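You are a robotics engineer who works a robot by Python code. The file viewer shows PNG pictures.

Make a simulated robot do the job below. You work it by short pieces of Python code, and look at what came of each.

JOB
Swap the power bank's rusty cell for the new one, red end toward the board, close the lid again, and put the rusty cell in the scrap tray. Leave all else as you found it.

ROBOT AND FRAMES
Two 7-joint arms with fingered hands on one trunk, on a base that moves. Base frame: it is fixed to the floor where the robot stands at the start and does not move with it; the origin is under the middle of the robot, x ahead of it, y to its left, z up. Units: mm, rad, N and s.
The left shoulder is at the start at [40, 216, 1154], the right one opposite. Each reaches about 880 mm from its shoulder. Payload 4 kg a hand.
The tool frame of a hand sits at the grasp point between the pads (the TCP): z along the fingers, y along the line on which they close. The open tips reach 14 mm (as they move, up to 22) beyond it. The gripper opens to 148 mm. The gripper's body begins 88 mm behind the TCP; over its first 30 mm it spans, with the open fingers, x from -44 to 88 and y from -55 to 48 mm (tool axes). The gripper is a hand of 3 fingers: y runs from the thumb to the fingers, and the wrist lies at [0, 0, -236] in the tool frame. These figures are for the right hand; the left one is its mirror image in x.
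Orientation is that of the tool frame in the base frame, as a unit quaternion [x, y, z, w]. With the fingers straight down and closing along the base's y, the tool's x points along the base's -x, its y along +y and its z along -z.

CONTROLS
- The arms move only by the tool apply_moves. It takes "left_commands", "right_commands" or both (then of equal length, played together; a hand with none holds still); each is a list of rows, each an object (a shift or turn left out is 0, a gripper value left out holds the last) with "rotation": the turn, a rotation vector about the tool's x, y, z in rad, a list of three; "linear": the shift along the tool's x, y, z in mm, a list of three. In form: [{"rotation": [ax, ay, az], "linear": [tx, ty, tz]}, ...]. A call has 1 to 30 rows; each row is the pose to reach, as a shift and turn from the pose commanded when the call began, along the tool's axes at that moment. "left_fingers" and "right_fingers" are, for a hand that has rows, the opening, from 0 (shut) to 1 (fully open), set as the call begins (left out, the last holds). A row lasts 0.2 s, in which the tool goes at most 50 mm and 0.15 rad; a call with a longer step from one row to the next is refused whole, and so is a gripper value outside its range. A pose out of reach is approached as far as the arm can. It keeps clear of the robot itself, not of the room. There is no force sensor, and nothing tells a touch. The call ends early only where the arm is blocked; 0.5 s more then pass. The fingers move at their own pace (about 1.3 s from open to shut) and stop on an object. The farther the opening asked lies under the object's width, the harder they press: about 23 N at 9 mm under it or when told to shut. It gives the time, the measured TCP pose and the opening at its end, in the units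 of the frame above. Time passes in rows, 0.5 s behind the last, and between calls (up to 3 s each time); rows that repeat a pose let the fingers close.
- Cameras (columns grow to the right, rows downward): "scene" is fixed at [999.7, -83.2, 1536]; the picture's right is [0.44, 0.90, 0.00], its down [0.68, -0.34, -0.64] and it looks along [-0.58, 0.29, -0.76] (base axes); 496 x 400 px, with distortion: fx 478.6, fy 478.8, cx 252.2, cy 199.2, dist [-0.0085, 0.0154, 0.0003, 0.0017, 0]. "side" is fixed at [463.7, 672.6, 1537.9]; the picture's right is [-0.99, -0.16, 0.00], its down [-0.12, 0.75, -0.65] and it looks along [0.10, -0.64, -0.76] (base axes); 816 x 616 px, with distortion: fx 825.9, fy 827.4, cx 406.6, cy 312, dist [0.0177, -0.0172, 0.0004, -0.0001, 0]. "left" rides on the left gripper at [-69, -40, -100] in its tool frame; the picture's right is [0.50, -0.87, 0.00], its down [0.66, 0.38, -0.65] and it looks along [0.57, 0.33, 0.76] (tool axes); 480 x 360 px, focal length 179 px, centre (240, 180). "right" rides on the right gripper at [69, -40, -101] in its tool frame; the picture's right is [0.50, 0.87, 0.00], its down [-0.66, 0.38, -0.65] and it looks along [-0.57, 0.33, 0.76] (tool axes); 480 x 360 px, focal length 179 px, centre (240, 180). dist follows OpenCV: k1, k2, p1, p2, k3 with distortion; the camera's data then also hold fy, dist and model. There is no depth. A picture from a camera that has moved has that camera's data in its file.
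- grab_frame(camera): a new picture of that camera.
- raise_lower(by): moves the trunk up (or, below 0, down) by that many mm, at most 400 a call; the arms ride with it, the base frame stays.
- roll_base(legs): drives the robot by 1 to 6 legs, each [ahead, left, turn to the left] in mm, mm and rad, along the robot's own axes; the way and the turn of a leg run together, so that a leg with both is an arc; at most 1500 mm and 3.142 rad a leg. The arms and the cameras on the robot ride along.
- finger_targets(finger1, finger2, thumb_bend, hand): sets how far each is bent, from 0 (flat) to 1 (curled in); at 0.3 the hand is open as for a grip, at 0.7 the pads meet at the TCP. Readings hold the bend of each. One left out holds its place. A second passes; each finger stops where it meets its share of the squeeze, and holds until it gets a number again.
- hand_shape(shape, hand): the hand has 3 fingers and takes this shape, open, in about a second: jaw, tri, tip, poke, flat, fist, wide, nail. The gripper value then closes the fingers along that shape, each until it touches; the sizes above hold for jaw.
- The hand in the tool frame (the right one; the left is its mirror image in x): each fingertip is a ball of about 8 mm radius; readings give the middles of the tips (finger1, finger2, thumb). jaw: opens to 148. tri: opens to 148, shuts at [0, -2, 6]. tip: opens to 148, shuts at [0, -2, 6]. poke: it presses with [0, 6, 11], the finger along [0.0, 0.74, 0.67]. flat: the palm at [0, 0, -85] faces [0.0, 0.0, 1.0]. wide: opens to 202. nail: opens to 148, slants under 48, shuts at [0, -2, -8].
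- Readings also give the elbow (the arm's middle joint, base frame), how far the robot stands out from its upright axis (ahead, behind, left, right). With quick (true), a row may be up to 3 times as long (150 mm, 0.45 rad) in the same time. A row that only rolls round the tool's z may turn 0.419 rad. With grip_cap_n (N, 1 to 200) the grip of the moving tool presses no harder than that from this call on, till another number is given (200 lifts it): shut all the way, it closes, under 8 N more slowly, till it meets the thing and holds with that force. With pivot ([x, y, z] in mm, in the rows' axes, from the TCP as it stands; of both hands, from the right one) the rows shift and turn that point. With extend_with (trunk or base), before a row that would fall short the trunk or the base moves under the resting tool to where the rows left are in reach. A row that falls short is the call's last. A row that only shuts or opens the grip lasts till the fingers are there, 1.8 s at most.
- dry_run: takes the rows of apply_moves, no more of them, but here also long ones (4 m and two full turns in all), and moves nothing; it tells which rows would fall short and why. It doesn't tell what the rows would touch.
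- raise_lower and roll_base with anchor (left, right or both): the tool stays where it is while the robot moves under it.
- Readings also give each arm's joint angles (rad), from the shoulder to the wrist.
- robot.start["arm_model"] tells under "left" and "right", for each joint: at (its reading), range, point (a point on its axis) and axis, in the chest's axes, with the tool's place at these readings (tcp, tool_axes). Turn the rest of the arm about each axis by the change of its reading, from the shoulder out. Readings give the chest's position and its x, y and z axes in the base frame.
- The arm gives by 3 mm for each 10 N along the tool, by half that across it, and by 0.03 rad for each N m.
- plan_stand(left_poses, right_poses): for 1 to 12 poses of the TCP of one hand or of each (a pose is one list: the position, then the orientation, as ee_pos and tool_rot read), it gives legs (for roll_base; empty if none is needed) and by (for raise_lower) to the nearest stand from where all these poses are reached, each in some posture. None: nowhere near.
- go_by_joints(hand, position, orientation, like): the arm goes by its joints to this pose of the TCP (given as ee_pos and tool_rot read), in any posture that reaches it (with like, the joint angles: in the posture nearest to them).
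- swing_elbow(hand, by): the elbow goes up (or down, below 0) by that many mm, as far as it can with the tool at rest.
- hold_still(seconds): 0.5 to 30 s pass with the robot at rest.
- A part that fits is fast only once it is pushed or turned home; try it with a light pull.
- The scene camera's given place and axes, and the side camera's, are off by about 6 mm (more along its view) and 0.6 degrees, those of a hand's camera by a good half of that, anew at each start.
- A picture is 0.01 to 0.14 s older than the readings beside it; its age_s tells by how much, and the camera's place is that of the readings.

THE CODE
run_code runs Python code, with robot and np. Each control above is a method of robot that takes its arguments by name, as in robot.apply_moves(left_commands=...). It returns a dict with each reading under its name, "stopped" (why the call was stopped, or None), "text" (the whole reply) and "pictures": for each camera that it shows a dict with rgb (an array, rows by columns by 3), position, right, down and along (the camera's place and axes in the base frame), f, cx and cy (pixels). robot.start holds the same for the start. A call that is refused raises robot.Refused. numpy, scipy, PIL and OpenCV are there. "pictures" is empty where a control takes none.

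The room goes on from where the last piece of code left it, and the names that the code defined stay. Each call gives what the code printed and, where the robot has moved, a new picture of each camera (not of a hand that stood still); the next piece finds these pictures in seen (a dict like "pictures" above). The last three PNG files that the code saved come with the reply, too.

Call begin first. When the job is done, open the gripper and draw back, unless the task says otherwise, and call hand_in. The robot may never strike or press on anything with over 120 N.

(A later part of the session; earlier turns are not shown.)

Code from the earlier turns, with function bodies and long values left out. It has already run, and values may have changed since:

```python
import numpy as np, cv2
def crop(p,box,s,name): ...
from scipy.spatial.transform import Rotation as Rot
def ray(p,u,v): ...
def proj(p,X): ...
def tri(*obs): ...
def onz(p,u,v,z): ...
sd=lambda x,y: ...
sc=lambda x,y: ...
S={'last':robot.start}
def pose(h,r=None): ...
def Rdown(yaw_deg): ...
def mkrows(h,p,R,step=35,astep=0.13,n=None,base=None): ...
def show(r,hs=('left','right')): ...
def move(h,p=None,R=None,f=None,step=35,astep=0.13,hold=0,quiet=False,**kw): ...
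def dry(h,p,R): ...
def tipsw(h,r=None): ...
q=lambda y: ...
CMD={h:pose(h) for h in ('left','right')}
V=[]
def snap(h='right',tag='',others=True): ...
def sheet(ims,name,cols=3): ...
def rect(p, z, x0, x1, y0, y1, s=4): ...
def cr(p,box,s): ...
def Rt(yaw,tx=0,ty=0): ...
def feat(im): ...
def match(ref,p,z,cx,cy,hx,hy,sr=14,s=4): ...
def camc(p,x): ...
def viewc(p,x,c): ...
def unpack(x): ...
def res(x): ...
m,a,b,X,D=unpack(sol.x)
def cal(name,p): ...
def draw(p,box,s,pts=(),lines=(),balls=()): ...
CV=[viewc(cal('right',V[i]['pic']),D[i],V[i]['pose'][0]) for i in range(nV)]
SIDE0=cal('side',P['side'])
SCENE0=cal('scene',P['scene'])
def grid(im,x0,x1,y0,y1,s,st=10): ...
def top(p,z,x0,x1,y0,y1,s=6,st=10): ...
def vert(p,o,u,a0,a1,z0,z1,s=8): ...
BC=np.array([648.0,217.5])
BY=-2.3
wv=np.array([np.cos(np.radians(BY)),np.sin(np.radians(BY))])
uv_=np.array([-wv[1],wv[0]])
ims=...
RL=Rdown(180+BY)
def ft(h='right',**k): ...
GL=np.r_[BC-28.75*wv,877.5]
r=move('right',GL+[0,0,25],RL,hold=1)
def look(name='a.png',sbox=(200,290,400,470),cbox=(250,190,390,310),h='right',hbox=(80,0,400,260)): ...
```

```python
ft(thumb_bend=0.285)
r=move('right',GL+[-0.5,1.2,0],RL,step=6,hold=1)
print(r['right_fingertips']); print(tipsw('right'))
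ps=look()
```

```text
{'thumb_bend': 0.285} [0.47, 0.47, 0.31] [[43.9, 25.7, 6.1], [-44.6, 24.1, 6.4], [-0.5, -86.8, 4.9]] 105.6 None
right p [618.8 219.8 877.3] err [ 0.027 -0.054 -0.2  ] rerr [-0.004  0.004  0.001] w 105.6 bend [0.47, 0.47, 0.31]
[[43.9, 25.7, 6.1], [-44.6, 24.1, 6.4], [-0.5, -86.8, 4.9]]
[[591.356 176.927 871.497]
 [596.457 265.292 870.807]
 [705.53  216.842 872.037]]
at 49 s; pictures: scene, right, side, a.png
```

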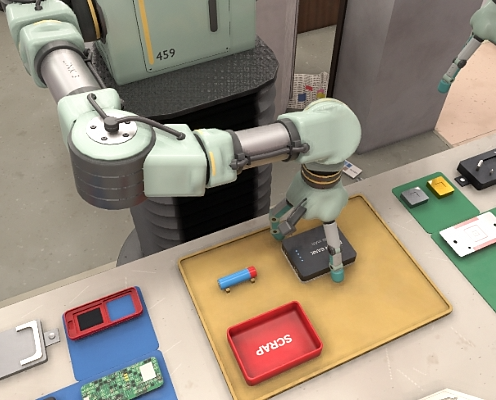

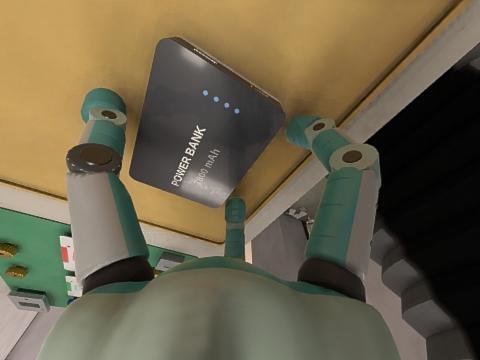

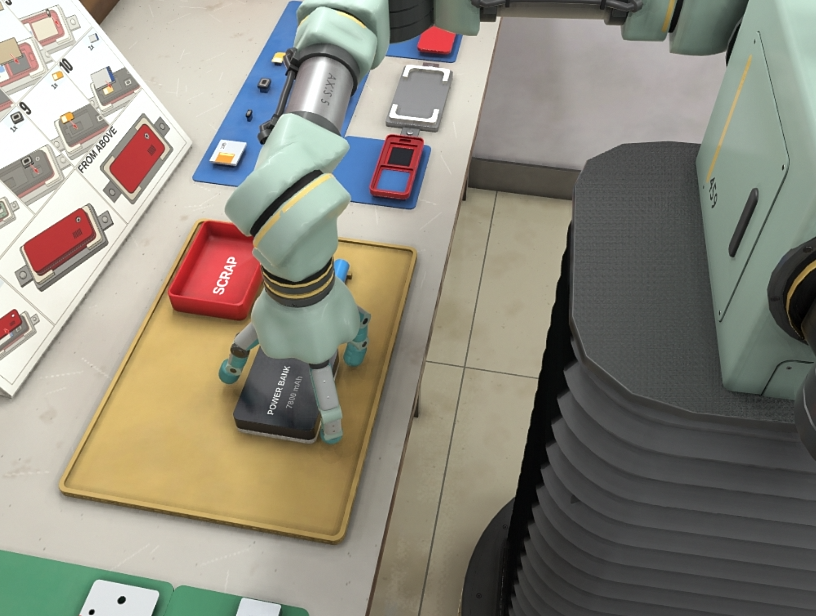

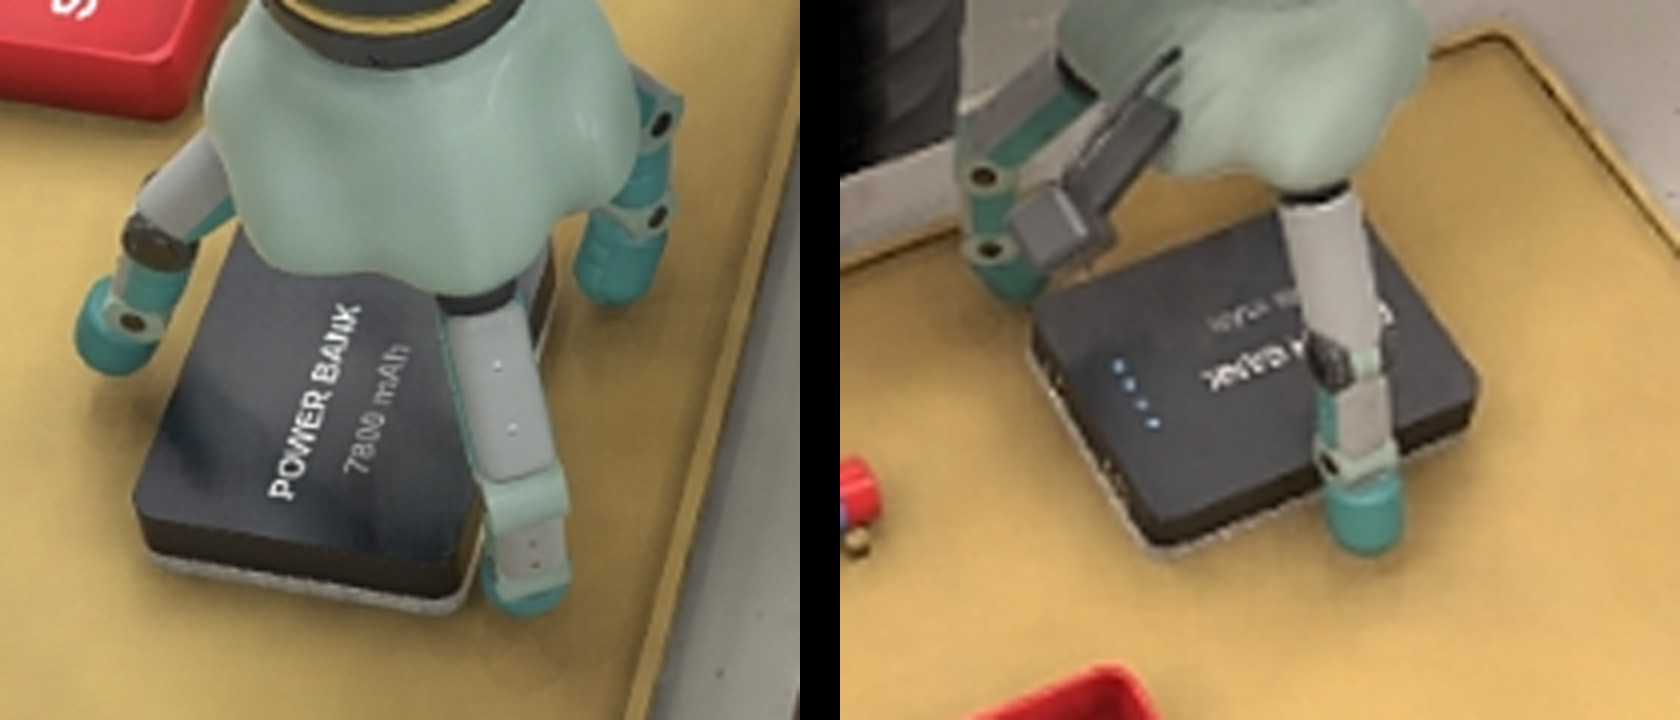

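```python
r=move('right',GL+[0,0.5,0],RL,grip_cap_n=14)
ft(finger1=0.51,finger2=0.51,thumb_bend=0.32)
print(tipsw('right'))
ft(finger1=0.62,finger2=0.62,thumb_bend=0.44)
print(tipsw('right')); show(S['last'],('right',))
ps=look()
```

```text
right p [618.1 219.3 878.1] err [-1.173  0.146  0.6  ] rerr [-0.001  0.004  0.001] w 106.9 bend [0.47, 0.47, 0.3]
{'finger1': 0.51, 'finger2': 0.51, 'thumb_bend': 0.32} [0.51, 0.51, 0.33] [[37.9, 22.0, 6.2], [-38.4, 22.1, 6.1], [0.3, -83.1, 4.9]] 96.0 None
[[594.691 182.193 872.25 ]
 [597.612 258.437 872.236]
 [701.201 215.604 873.05 ]]
{'finger1': 0.62, 'finger2': 0.62, 'thumb_bend': 0.44} [0.56, 0.56, 0.36] [[29.6, 16.7, 7.8], [-27.7, 16.9, 7.5], [0.3, -76.7, 6.5]] 82.6 None
[[599.908 190.274 870.715]
 [601.978 247.537 870.93 ]
 [694.4   215.855 871.577]]
right p [617.8 219.2 878.4] err [-1.473  0.046  0.9  ] rerr [-0.001  0.004  0.001] w 82.6 bend [0.56, 0.56, 0.36]
at 52 s; pictures: scene, right, side, a.png
```

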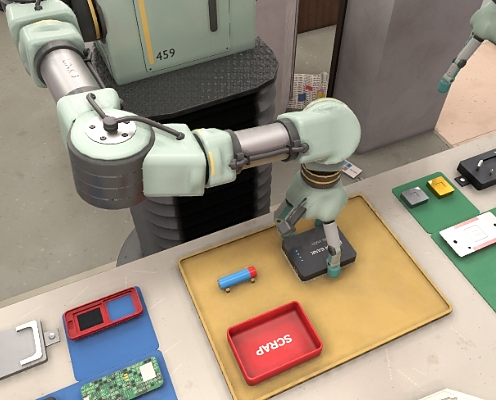

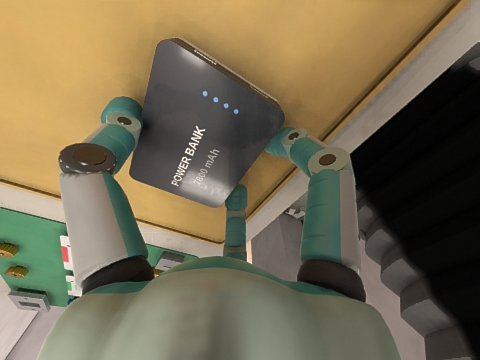

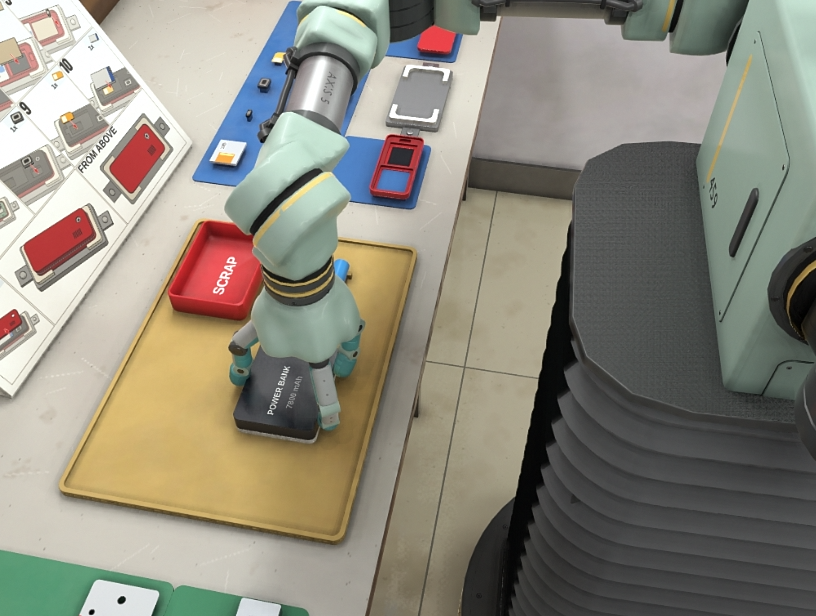

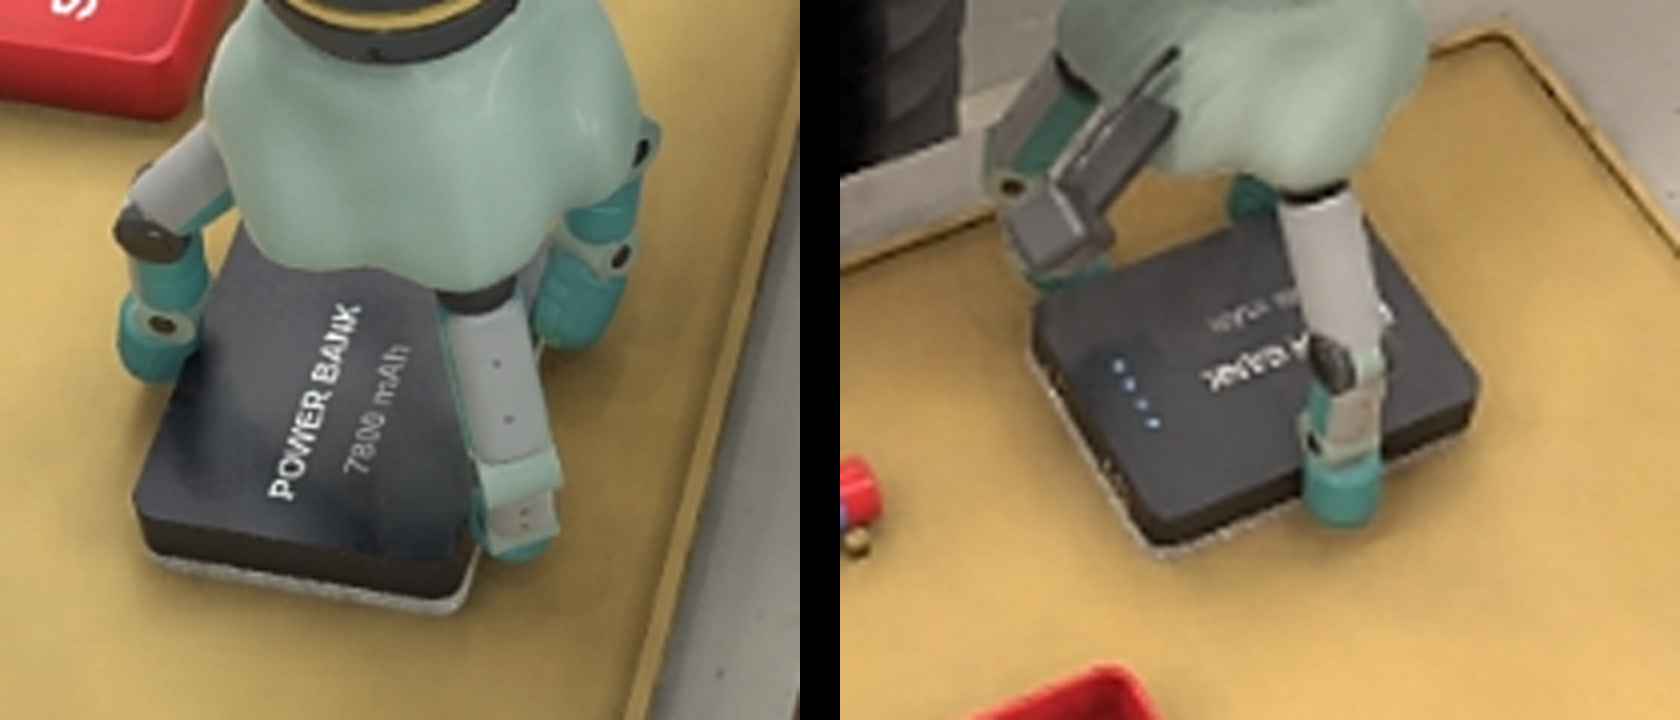

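```python
REF_GRIP=dict(ps=ps,pose=pose('right'),cmd=CMD['right'],tips=S['last']['right_fingertips'])
p0=CMD['right'][0].copy()
r=move('right',p0+[0,0,6],RL,step=1.5,hold=1)
print(r['right_fingertips'])
ps=look()
```

```text
right p [618.9 216.9 883.7] err [-0.373 -2.254  0.2  ] rerr [-0.003  0.006  0.001] w 82.6 bend [0.56, 0.56, 0.36]
[[29.6, 16.7, 7.8], [-29.3, 17.1, 8.0], [0.3, -76.7, 6.5]]
at 53 s; pictures: scene, right, side, a.png
```

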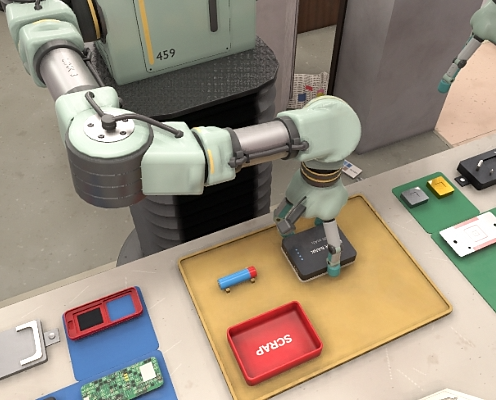

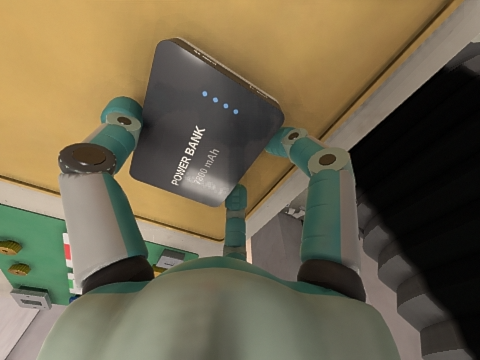

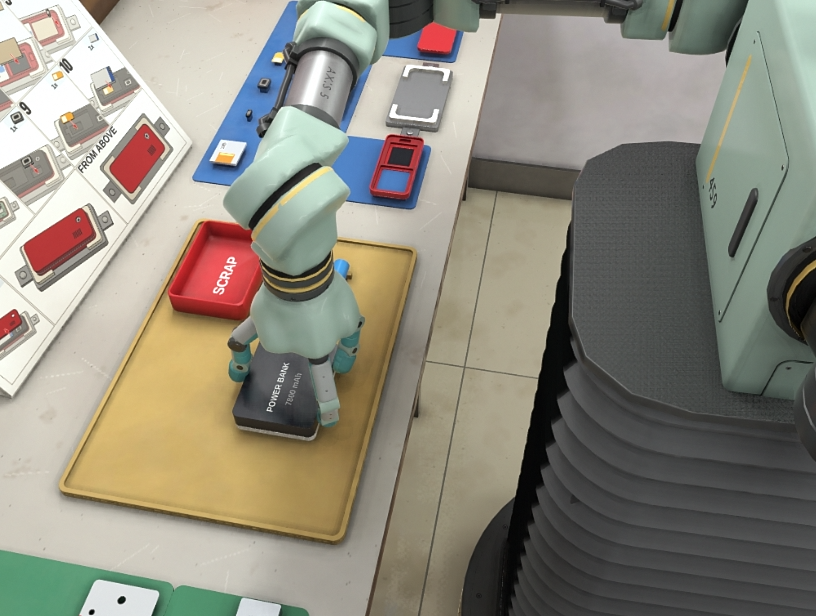

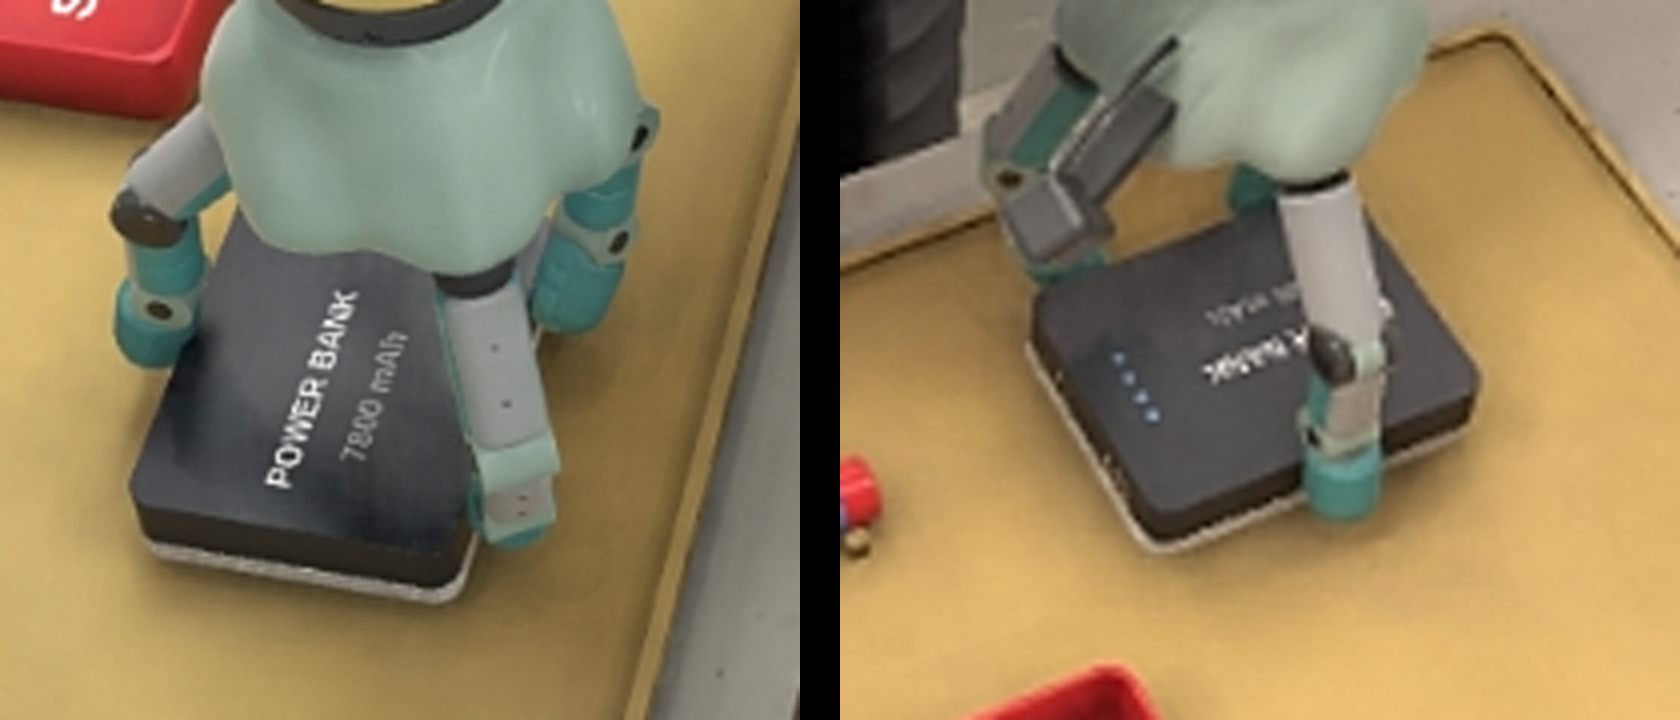

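```python
A=REF_GRIP['ps']
sheet([cr(A['side'],(225,400,335,455),7),cr(ps['side'],(225,400,335,455),7),cr(A['scene'],(275,230,365,290),8),cr(ps['scene'],(275,230,365,290),8),cr(A['right'],(150,25,300,125),5),cr(ps['right'],(150,25,300,125),5)],'a.png',2)
```

```text
at 53 s; pictures: a.png
```

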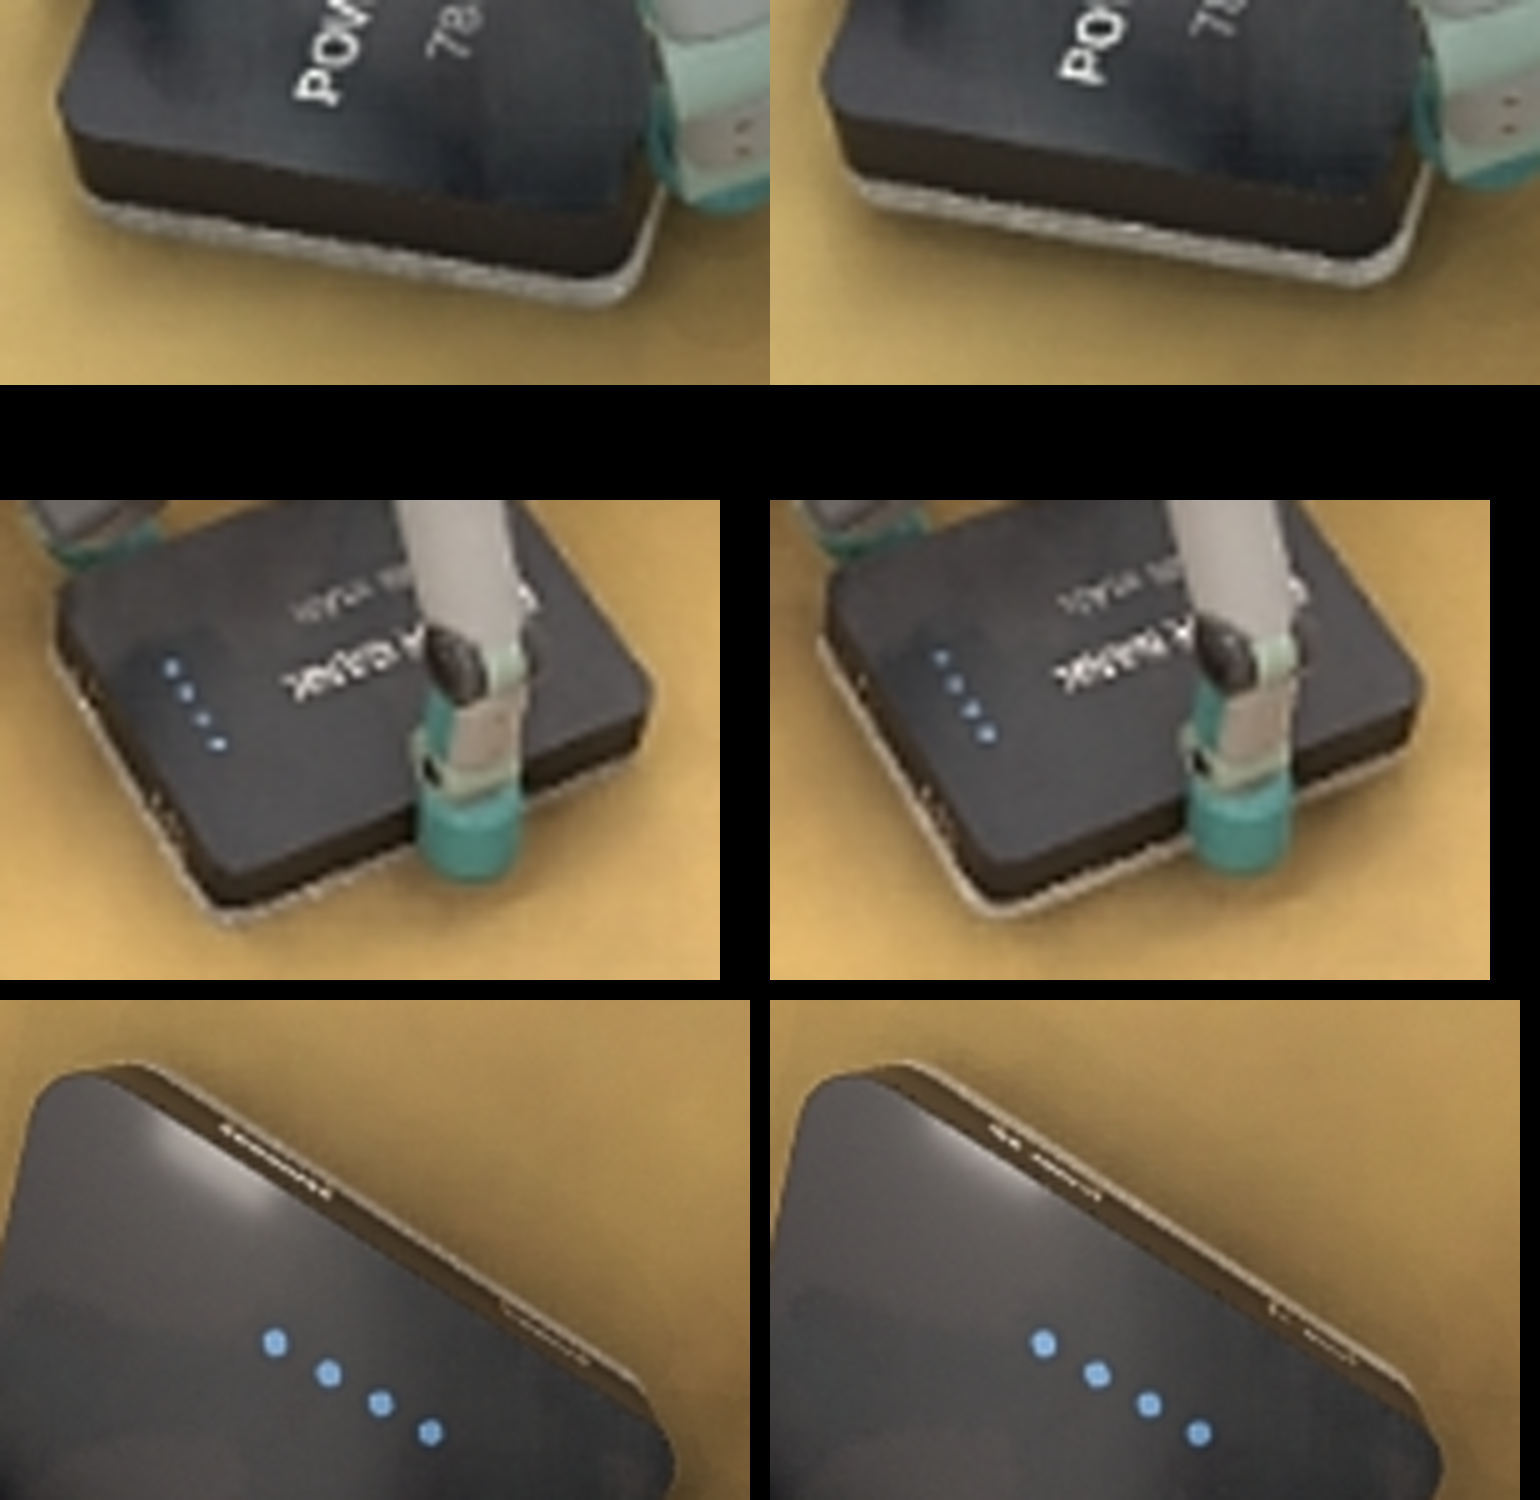

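```python
r=move('right',p0+[0,0,0],RL,step=1.5,hold=1)
ft(finger1=0.49,finger2=0.49,thumb_bend=0.29)
p1=p0+[0.5,0,4.0]
r=move('right',p1,RL,step=2,hold=1)
ft(finger1=0.53,finger2=0.53,thumb_bend=0.33)
ft(finger1=0.62,finger2=0.62,thumb_bend=0.44)
print(tipsw('right'))
A=look()
r=move('right',p1+[0,0,6],RL,step=1.0,hold=4)
ps=look()
def cmp(A,ps): sheet([cr(A['side'],(225,400,335,455),7),cr(ps['side'],(225,400,335,455),7),cr(A['scene'],(275,230,365,290),8),cr(ps['scene'],(275,230,365,290),8),cr(A['right'],(150,25,300,125),5),cr(ps['right'],(150,25,300,125),5)],'a.png',2)
cmp(A,ps)
```

```text
right p [618.2 218.9 877.8] err [-1.073 -0.254  0.3  ] rerr [-0.001  0.004  0.001] w 83.0 bend [0.56, 0.56, 0.36]
{'finger1': 0.49, 'finger2': 0.49, 'thumb_bend': 0.29} [0.49, 0.5, 0.31] [[39.0, 23.3, 8.3], [-38.5, 22.5, 8.2], [0.0, -90.2, 1.9]] 105.0 None
right p [618.8 219.6 882.4] err [-0.973  0.446  0.9  ] rerr [-0.001  0.004  0.001] w 104.1 bend [0.49, 0.49, 0.3]
{'finger1': 0.53, 'finger2': 0.53, 'thumb_bend': 0.33} [0.54, 0.54, 0.33] [[34.4, 17.5, 5.9], [-33.3, 18.2, 5.2], [-0.2, -82.2, 6.7]] 90.6 None
{'finger1': 0.62, 'finger2': 0.62, 'thumb_bend': 0.44} [0.56, 0.55, 0.37] [[27.8, 17.3, 8.2], [-29.4, 18.5, 8.1], [-0.2, -75.7, 6.2]] 80.9 None
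[[601.578 190.573 874.292]
 [602.643 247.776 874.15 ]
 [695.621 214.877 875.785]]
right p [620.2 218.9 888.3] err [ 0.427 -0.254  0.8  ] rerr [-0.003  0.006  0.001] w 80.9 bend [0.56, 0.55, 0.37]
at 62 s; pictures: scene, right, side, a.png
```

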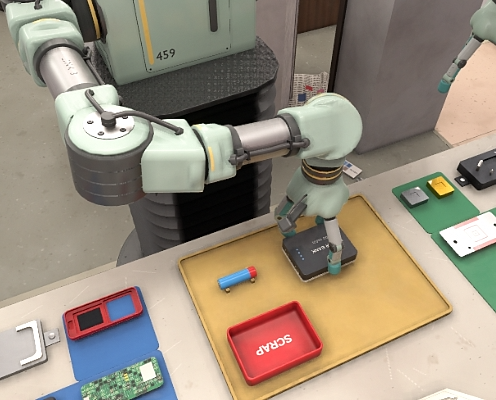

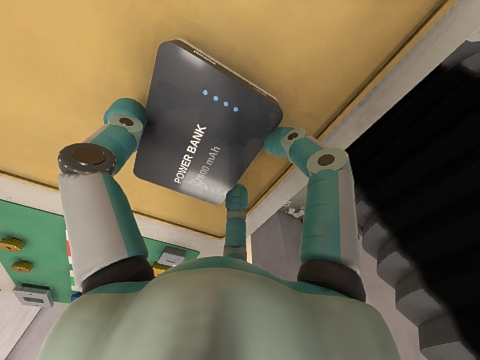

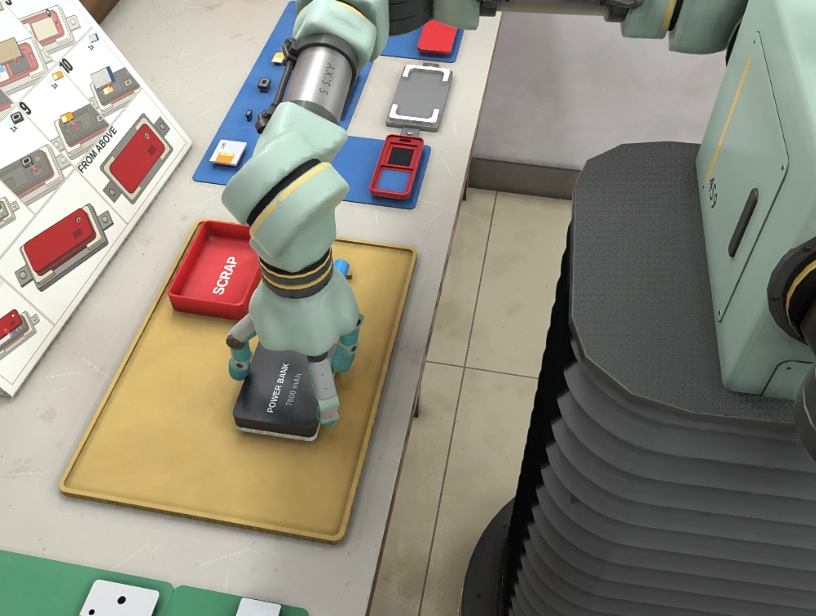

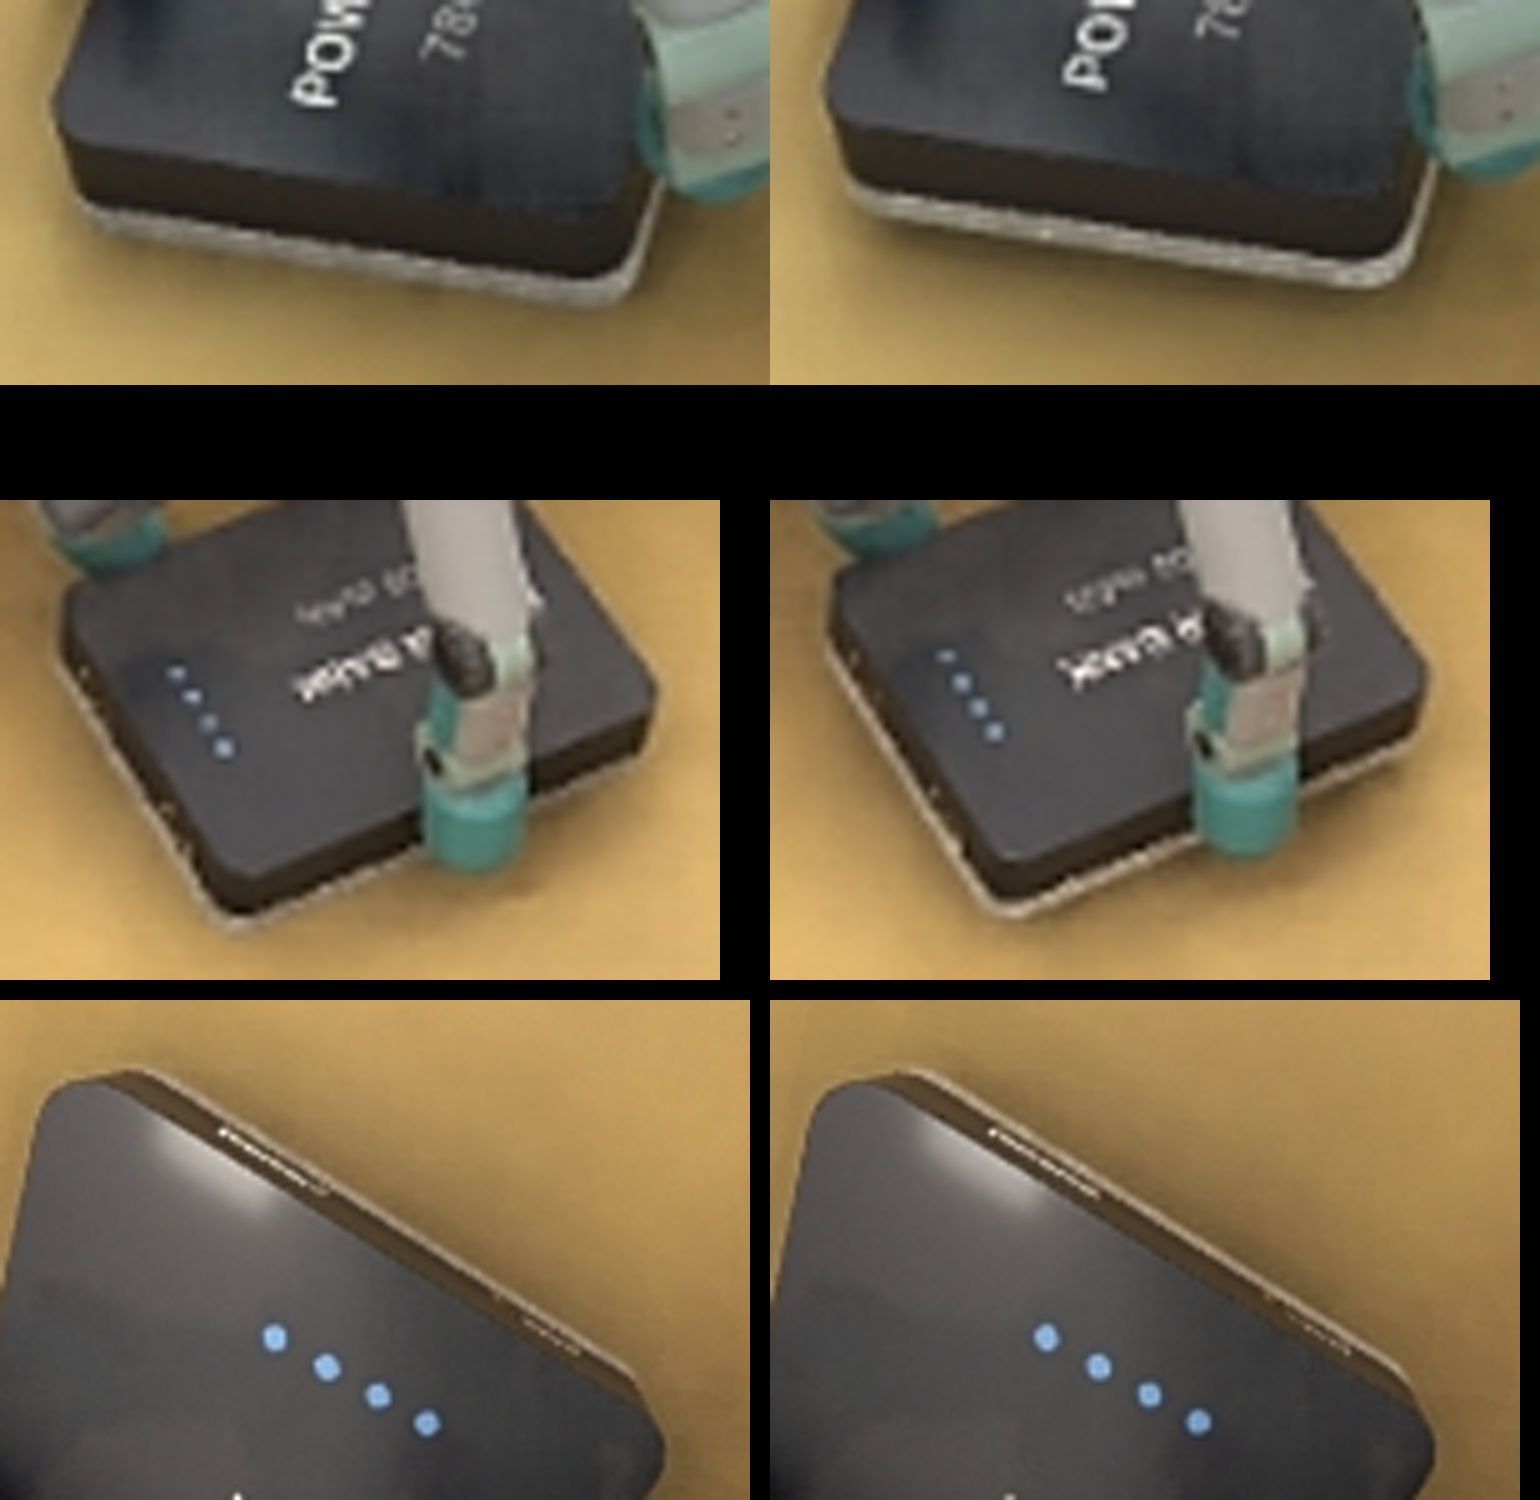

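```python
r=move('right',p1,RL,step=1.5,hold=1)
ft(finger1=0.49,finger2=0.49,thumb_bend=0.29)
r=move('right',p1+[0,0,45],RL,step=10,hold=1)
def RLeft(t,yaw=BY):
    return Rot.from_euler('z',yaw,degrees=True)*Rot.from_euler('x',-(90-t),degrees=True)*Rdown(90)
print(RLeft(30).as_matrix())
dry('left',[650,420,1000],RLeft(30))
dry('left',[650,330,950],RLeft(30))
dry('left',[650,240,895],RLeft(30))
for tb in (0.7,0.85,1.0,1.0):
    ft('left',finger1=0.4,finger2=0.4,thumb_bend=tb)
```

```text
right p [619.5 218.  882.2] err [-0.273 -1.154  0.7  ] rerr [-0.004  0.004  0.001] w 80.9 bend [0.56, 0.55, 0.37]
{'finger1': 0.49, 'finger2': 0.49, 'thumb_bend': 0.29} [0.5, 0.49, 0.31] [[39.3, 22.7, 6.8], [-39.3, 23.2, 7.1], [0.4, -87.7, 3.4]] 103.0 None
right p [619.5 219.4 928.1] err [-0.273  0.246  1.6  ] rerr [-0.001  0.001  0.001] w 103.6 bend [0.49, 0.49, 0.31]
[[-0.999  0.02  -0.035]
 [ 0.04   0.5   -0.865]
 [-0.    -0.866 -0.5  ]]
every row is in reach
left fingertips at the last pose, as now bent (base frame): [[722.0, 432.0, 961.0], [580.0, 438.0, 962.0], [649.0, 373.0, 1068.0]]
every row is in reach
left fingertips at the last pose, as now bent (base frame): [[722.0, 343.0, 911.0], [580.0, 348.0, 911.0], [649.0, 284.0, 1018.0]]
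every row is in reach
left fingertips at the last pose, as now bent (base frame): [[722.0, 253.0, 856.0], [580.0, 258.0, 856.0], [649.0, 194.0, 962.0]]
{'finger1': 0.4, 'finger2': 0.4, 'thumb_bend': 0.7} [0.39, 0.39, 0.7] [[-56.8, 32.8, 6.3], [57.4, 33.4, 6.5], [0.4, -11.8, 8.3]] 57.4 None
{'finger1': 0.4, 'finger2': 0.4, 'thumb_bend': 0.85} [0.4, 0.4, 0.89] [[-55.2, 31.9, 6.1], [54.3, 31.7, 5.7], [0.7, 15.6, -14.3]] 46.3 None
{'finger1': 0.4, 'finger2': 0.4, 'thumb_bend': 1.0} [0.4, 0.4, 1.0] [[-55.2, 31.9, 6.1], [54.3, 31.7, 5.7], [0.1, 25.4, -40.6]] 57.3 None
{'finger1': 0.4, 'finger2': 0.4, 'thumb_bend': 1.0} [0.4, 0.4, 1.0] [[-55.2, 31.9, 6.1], [54.3, 31.7, 5.7], [-1.0, 26.9, -43.6]] 59.5 None
at 71 s; pictures: scene, right, left, side
```

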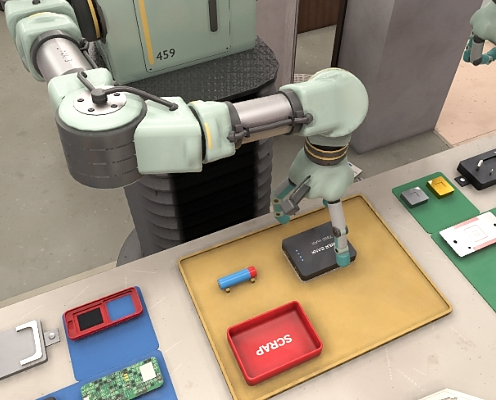

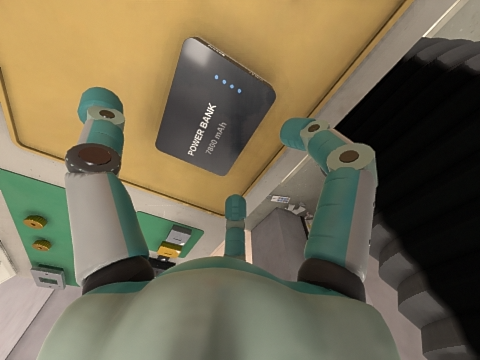

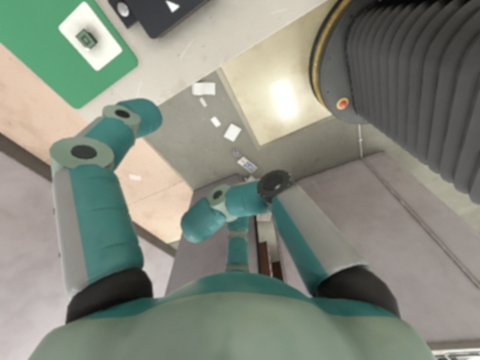

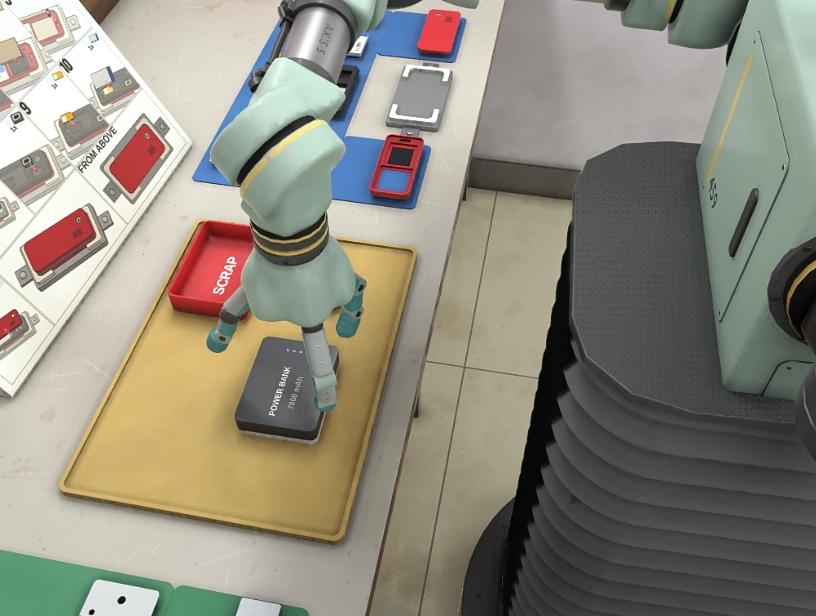

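```python
LREF=CV[2]
FE={'led':(X[0][0],X[0][1],14,6),'pow':(X[1][0],X[1][1],14,16),'bank':(X[2][0],X[2][1],14,14)}
def lidpose(p,z=878.4,sr=12,verbose=True):
    a=[];b=[]
    for k,(cx,cy,hx,hy) in FE.items():
        uv,mm=match(LREF,p,878.4,cx,cy,hx,hy,sr=sr)
        if uv is not None and mm>0.7: a.append([cx,cy]); b.append(onz(p,*uv,z)[:2])
    a=np.array(a);b=np.array(b); ca,cb=a.mean(0),b.mean(0); A_=a-ca;B_=b-cb
    th=np.arctan2((A_[:,0]*B_[:,1]-A_[:,1]*B_[:,0]).sum(),(A_*B_).sum()); Rm=np.array([[np.cos(th),-np.sin(th)],[np.sin(th),np.cos(th)]])
    c=cb+Rm@(np.array([648.0,217.5])-ca)
    if verbose: print('lid',c,'yaw',round(-2.3+np.degrees(th),2),'n',len(a),'res',np.abs(B_-A_@Rm.T).max().round(2))
    return c,-2.3+np.degrees(th)
def hp(h='right'): return cal(h,robot.grab_frame(camera=h)['pictures'][h])
lidpose(hp())
r=move('right',[640,190,935],Rdown(150),hold=1); lidpose(hp())
r=move('right',[630,80,960],Rdown(170),hold=1)
ft('left',finger1=0.38,finger2=0.38,thumb_bend=0.66)
r=move('left',[600,520,1010],RLeft(55))
r=move('left',[650,380,960],RLeft(25),hold=1)
print(r['left_elbow'],r['left_joint angles'],r['left_fingertips'])
```

```text
lid [646.52  218.607] yaw -1.52 n 3 res 0.13
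right p [640.3 191.  935.9] err [0.3 1.  0.9] rerr [-0.003  0.01   0.   ] w 103.6 bend [0.49, 0.49, 0.31]
lid [647.019 218.532] yaw -1.54 n 3 res 0.08
right p [628.8  80.9 961.2] err [-1.2  0.9  1.2] rerr [-0.003  0.003 -0.001] w 103.6 bend [0.49, 0.49, 0.31]
{'finger1': 0.38, 'finger2': 0.38, 'thumb_bend': 0.66} [0.38, 0.38, 0.66] [[-58.3, 32.9, 5.7], [57.4, 32.4, 6.3], [-0.9, -12.4, 3.5]] 59.0 None
left p [ 600.8  521.9 1010.4] err [0.8 1.9 0.4] rerr [-0.     0.003  0.004] w 61.0 bend [0.38, 0.38, 0.66]
left p [651.3 379.8 959.5] err [ 1.3 -0.2 -0.5] rerr [ 0.003 -0.     0.002] w 61.0 bend [0.38, 0.38, 0.66]
[390.4, 678.3, 1079.2] [1.093, 1.105, -1.171, 1.564, -1.077, 1.433, -1.847] [[-58.3, 32.9, 5.7], [57.9, 33.9, 5.7], [0.2, -14.9, 6.1]]
at 79 s; pictures: scene, right, left, side
```

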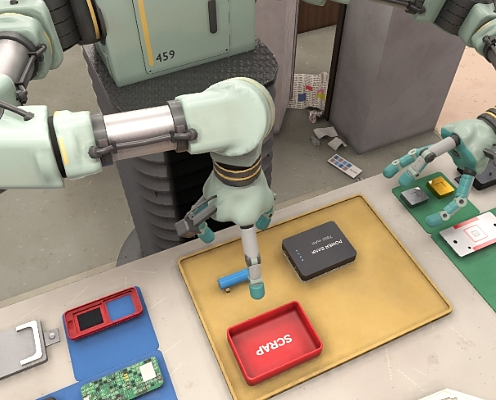

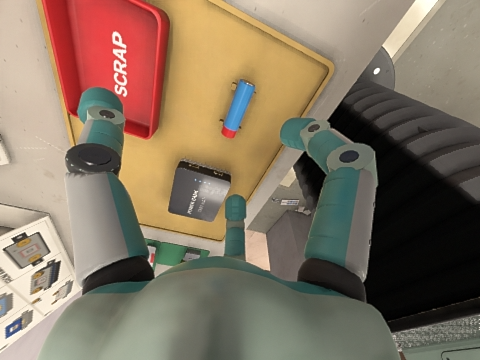

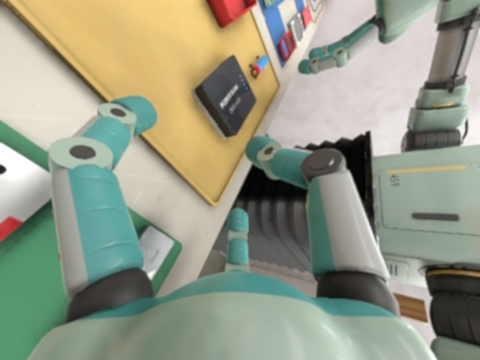

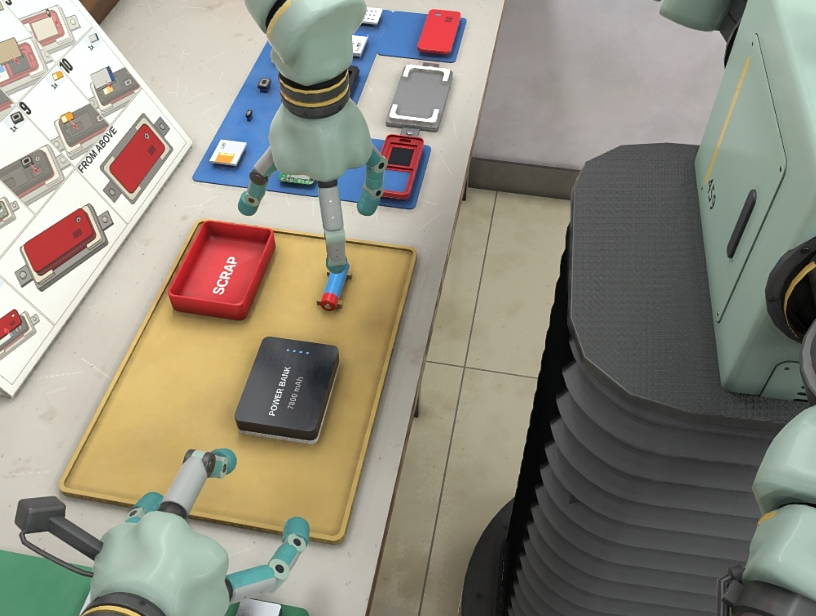

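```python
BC=np.array([646.8,218.6]); BY=-1.53
def B(w,u,z):
    a=np.radians(BY); return np.array([BC[0]+w*np.cos(a)-u*np.sin(a),BC[1]+w*np.sin(a)+u*np.cos(a),z])
def toB(Xs):
    a=np.radians(BY); Xs=np.atleast_2d(Xs); d=Xs[:,:2]-BC
    return np.c_[d@[np.cos(a),np.sin(a)],d@[-np.sin(a),np.cos(a)],Xs[:,2]]
RLf=RLeft(25,BY)
PIN=np.array([0,27.0,6.5])
def Lp(u,z,w=0): return B(w,u,z)-RLf.apply(PIN)
r=move('left',Lp(90,895),RLf,step=25,hold=1); print(toB(tipsw('left')))
LV=[dict(pic=robot.grab_frame(camera='left')['pictures']['left'],pose=pose('left'))]
r=move('left',Lp(26,880),RLf,step=12,hold=1); print(toB(tipsw('left')))
LV.append(dict(pic=robot.grab_frame(camera='left')['pictures']['left'],pose=pose('left')))
ps=look(sbox=(170,310,390,540),cbox=(270,170,430,310))
```

```text
left p [650.6 302.9 922.2] err [ 1.544 -0.15  -0.017] rerr [ 0.     0.003 -0.002] w 61.0 bend [0.38, 0.38, 0.66]
[[ 59.752  93.021 889.778]
 [-56.449  93.622 889.262]
 [  1.366  72.546 933.126]]
left p [647.8 239.7 907.8] err [0.453 0.627 0.583] rerr [ 0.     0.003 -0.002] w 61.0 bend [0.38, 0.38, 0.66]
[[ 58.641  29.769 875.378]
 [-57.561  30.37  874.862]
 [  0.255   9.294 918.726]]
at 82 s; pictures: scene, left, side, a.png
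```

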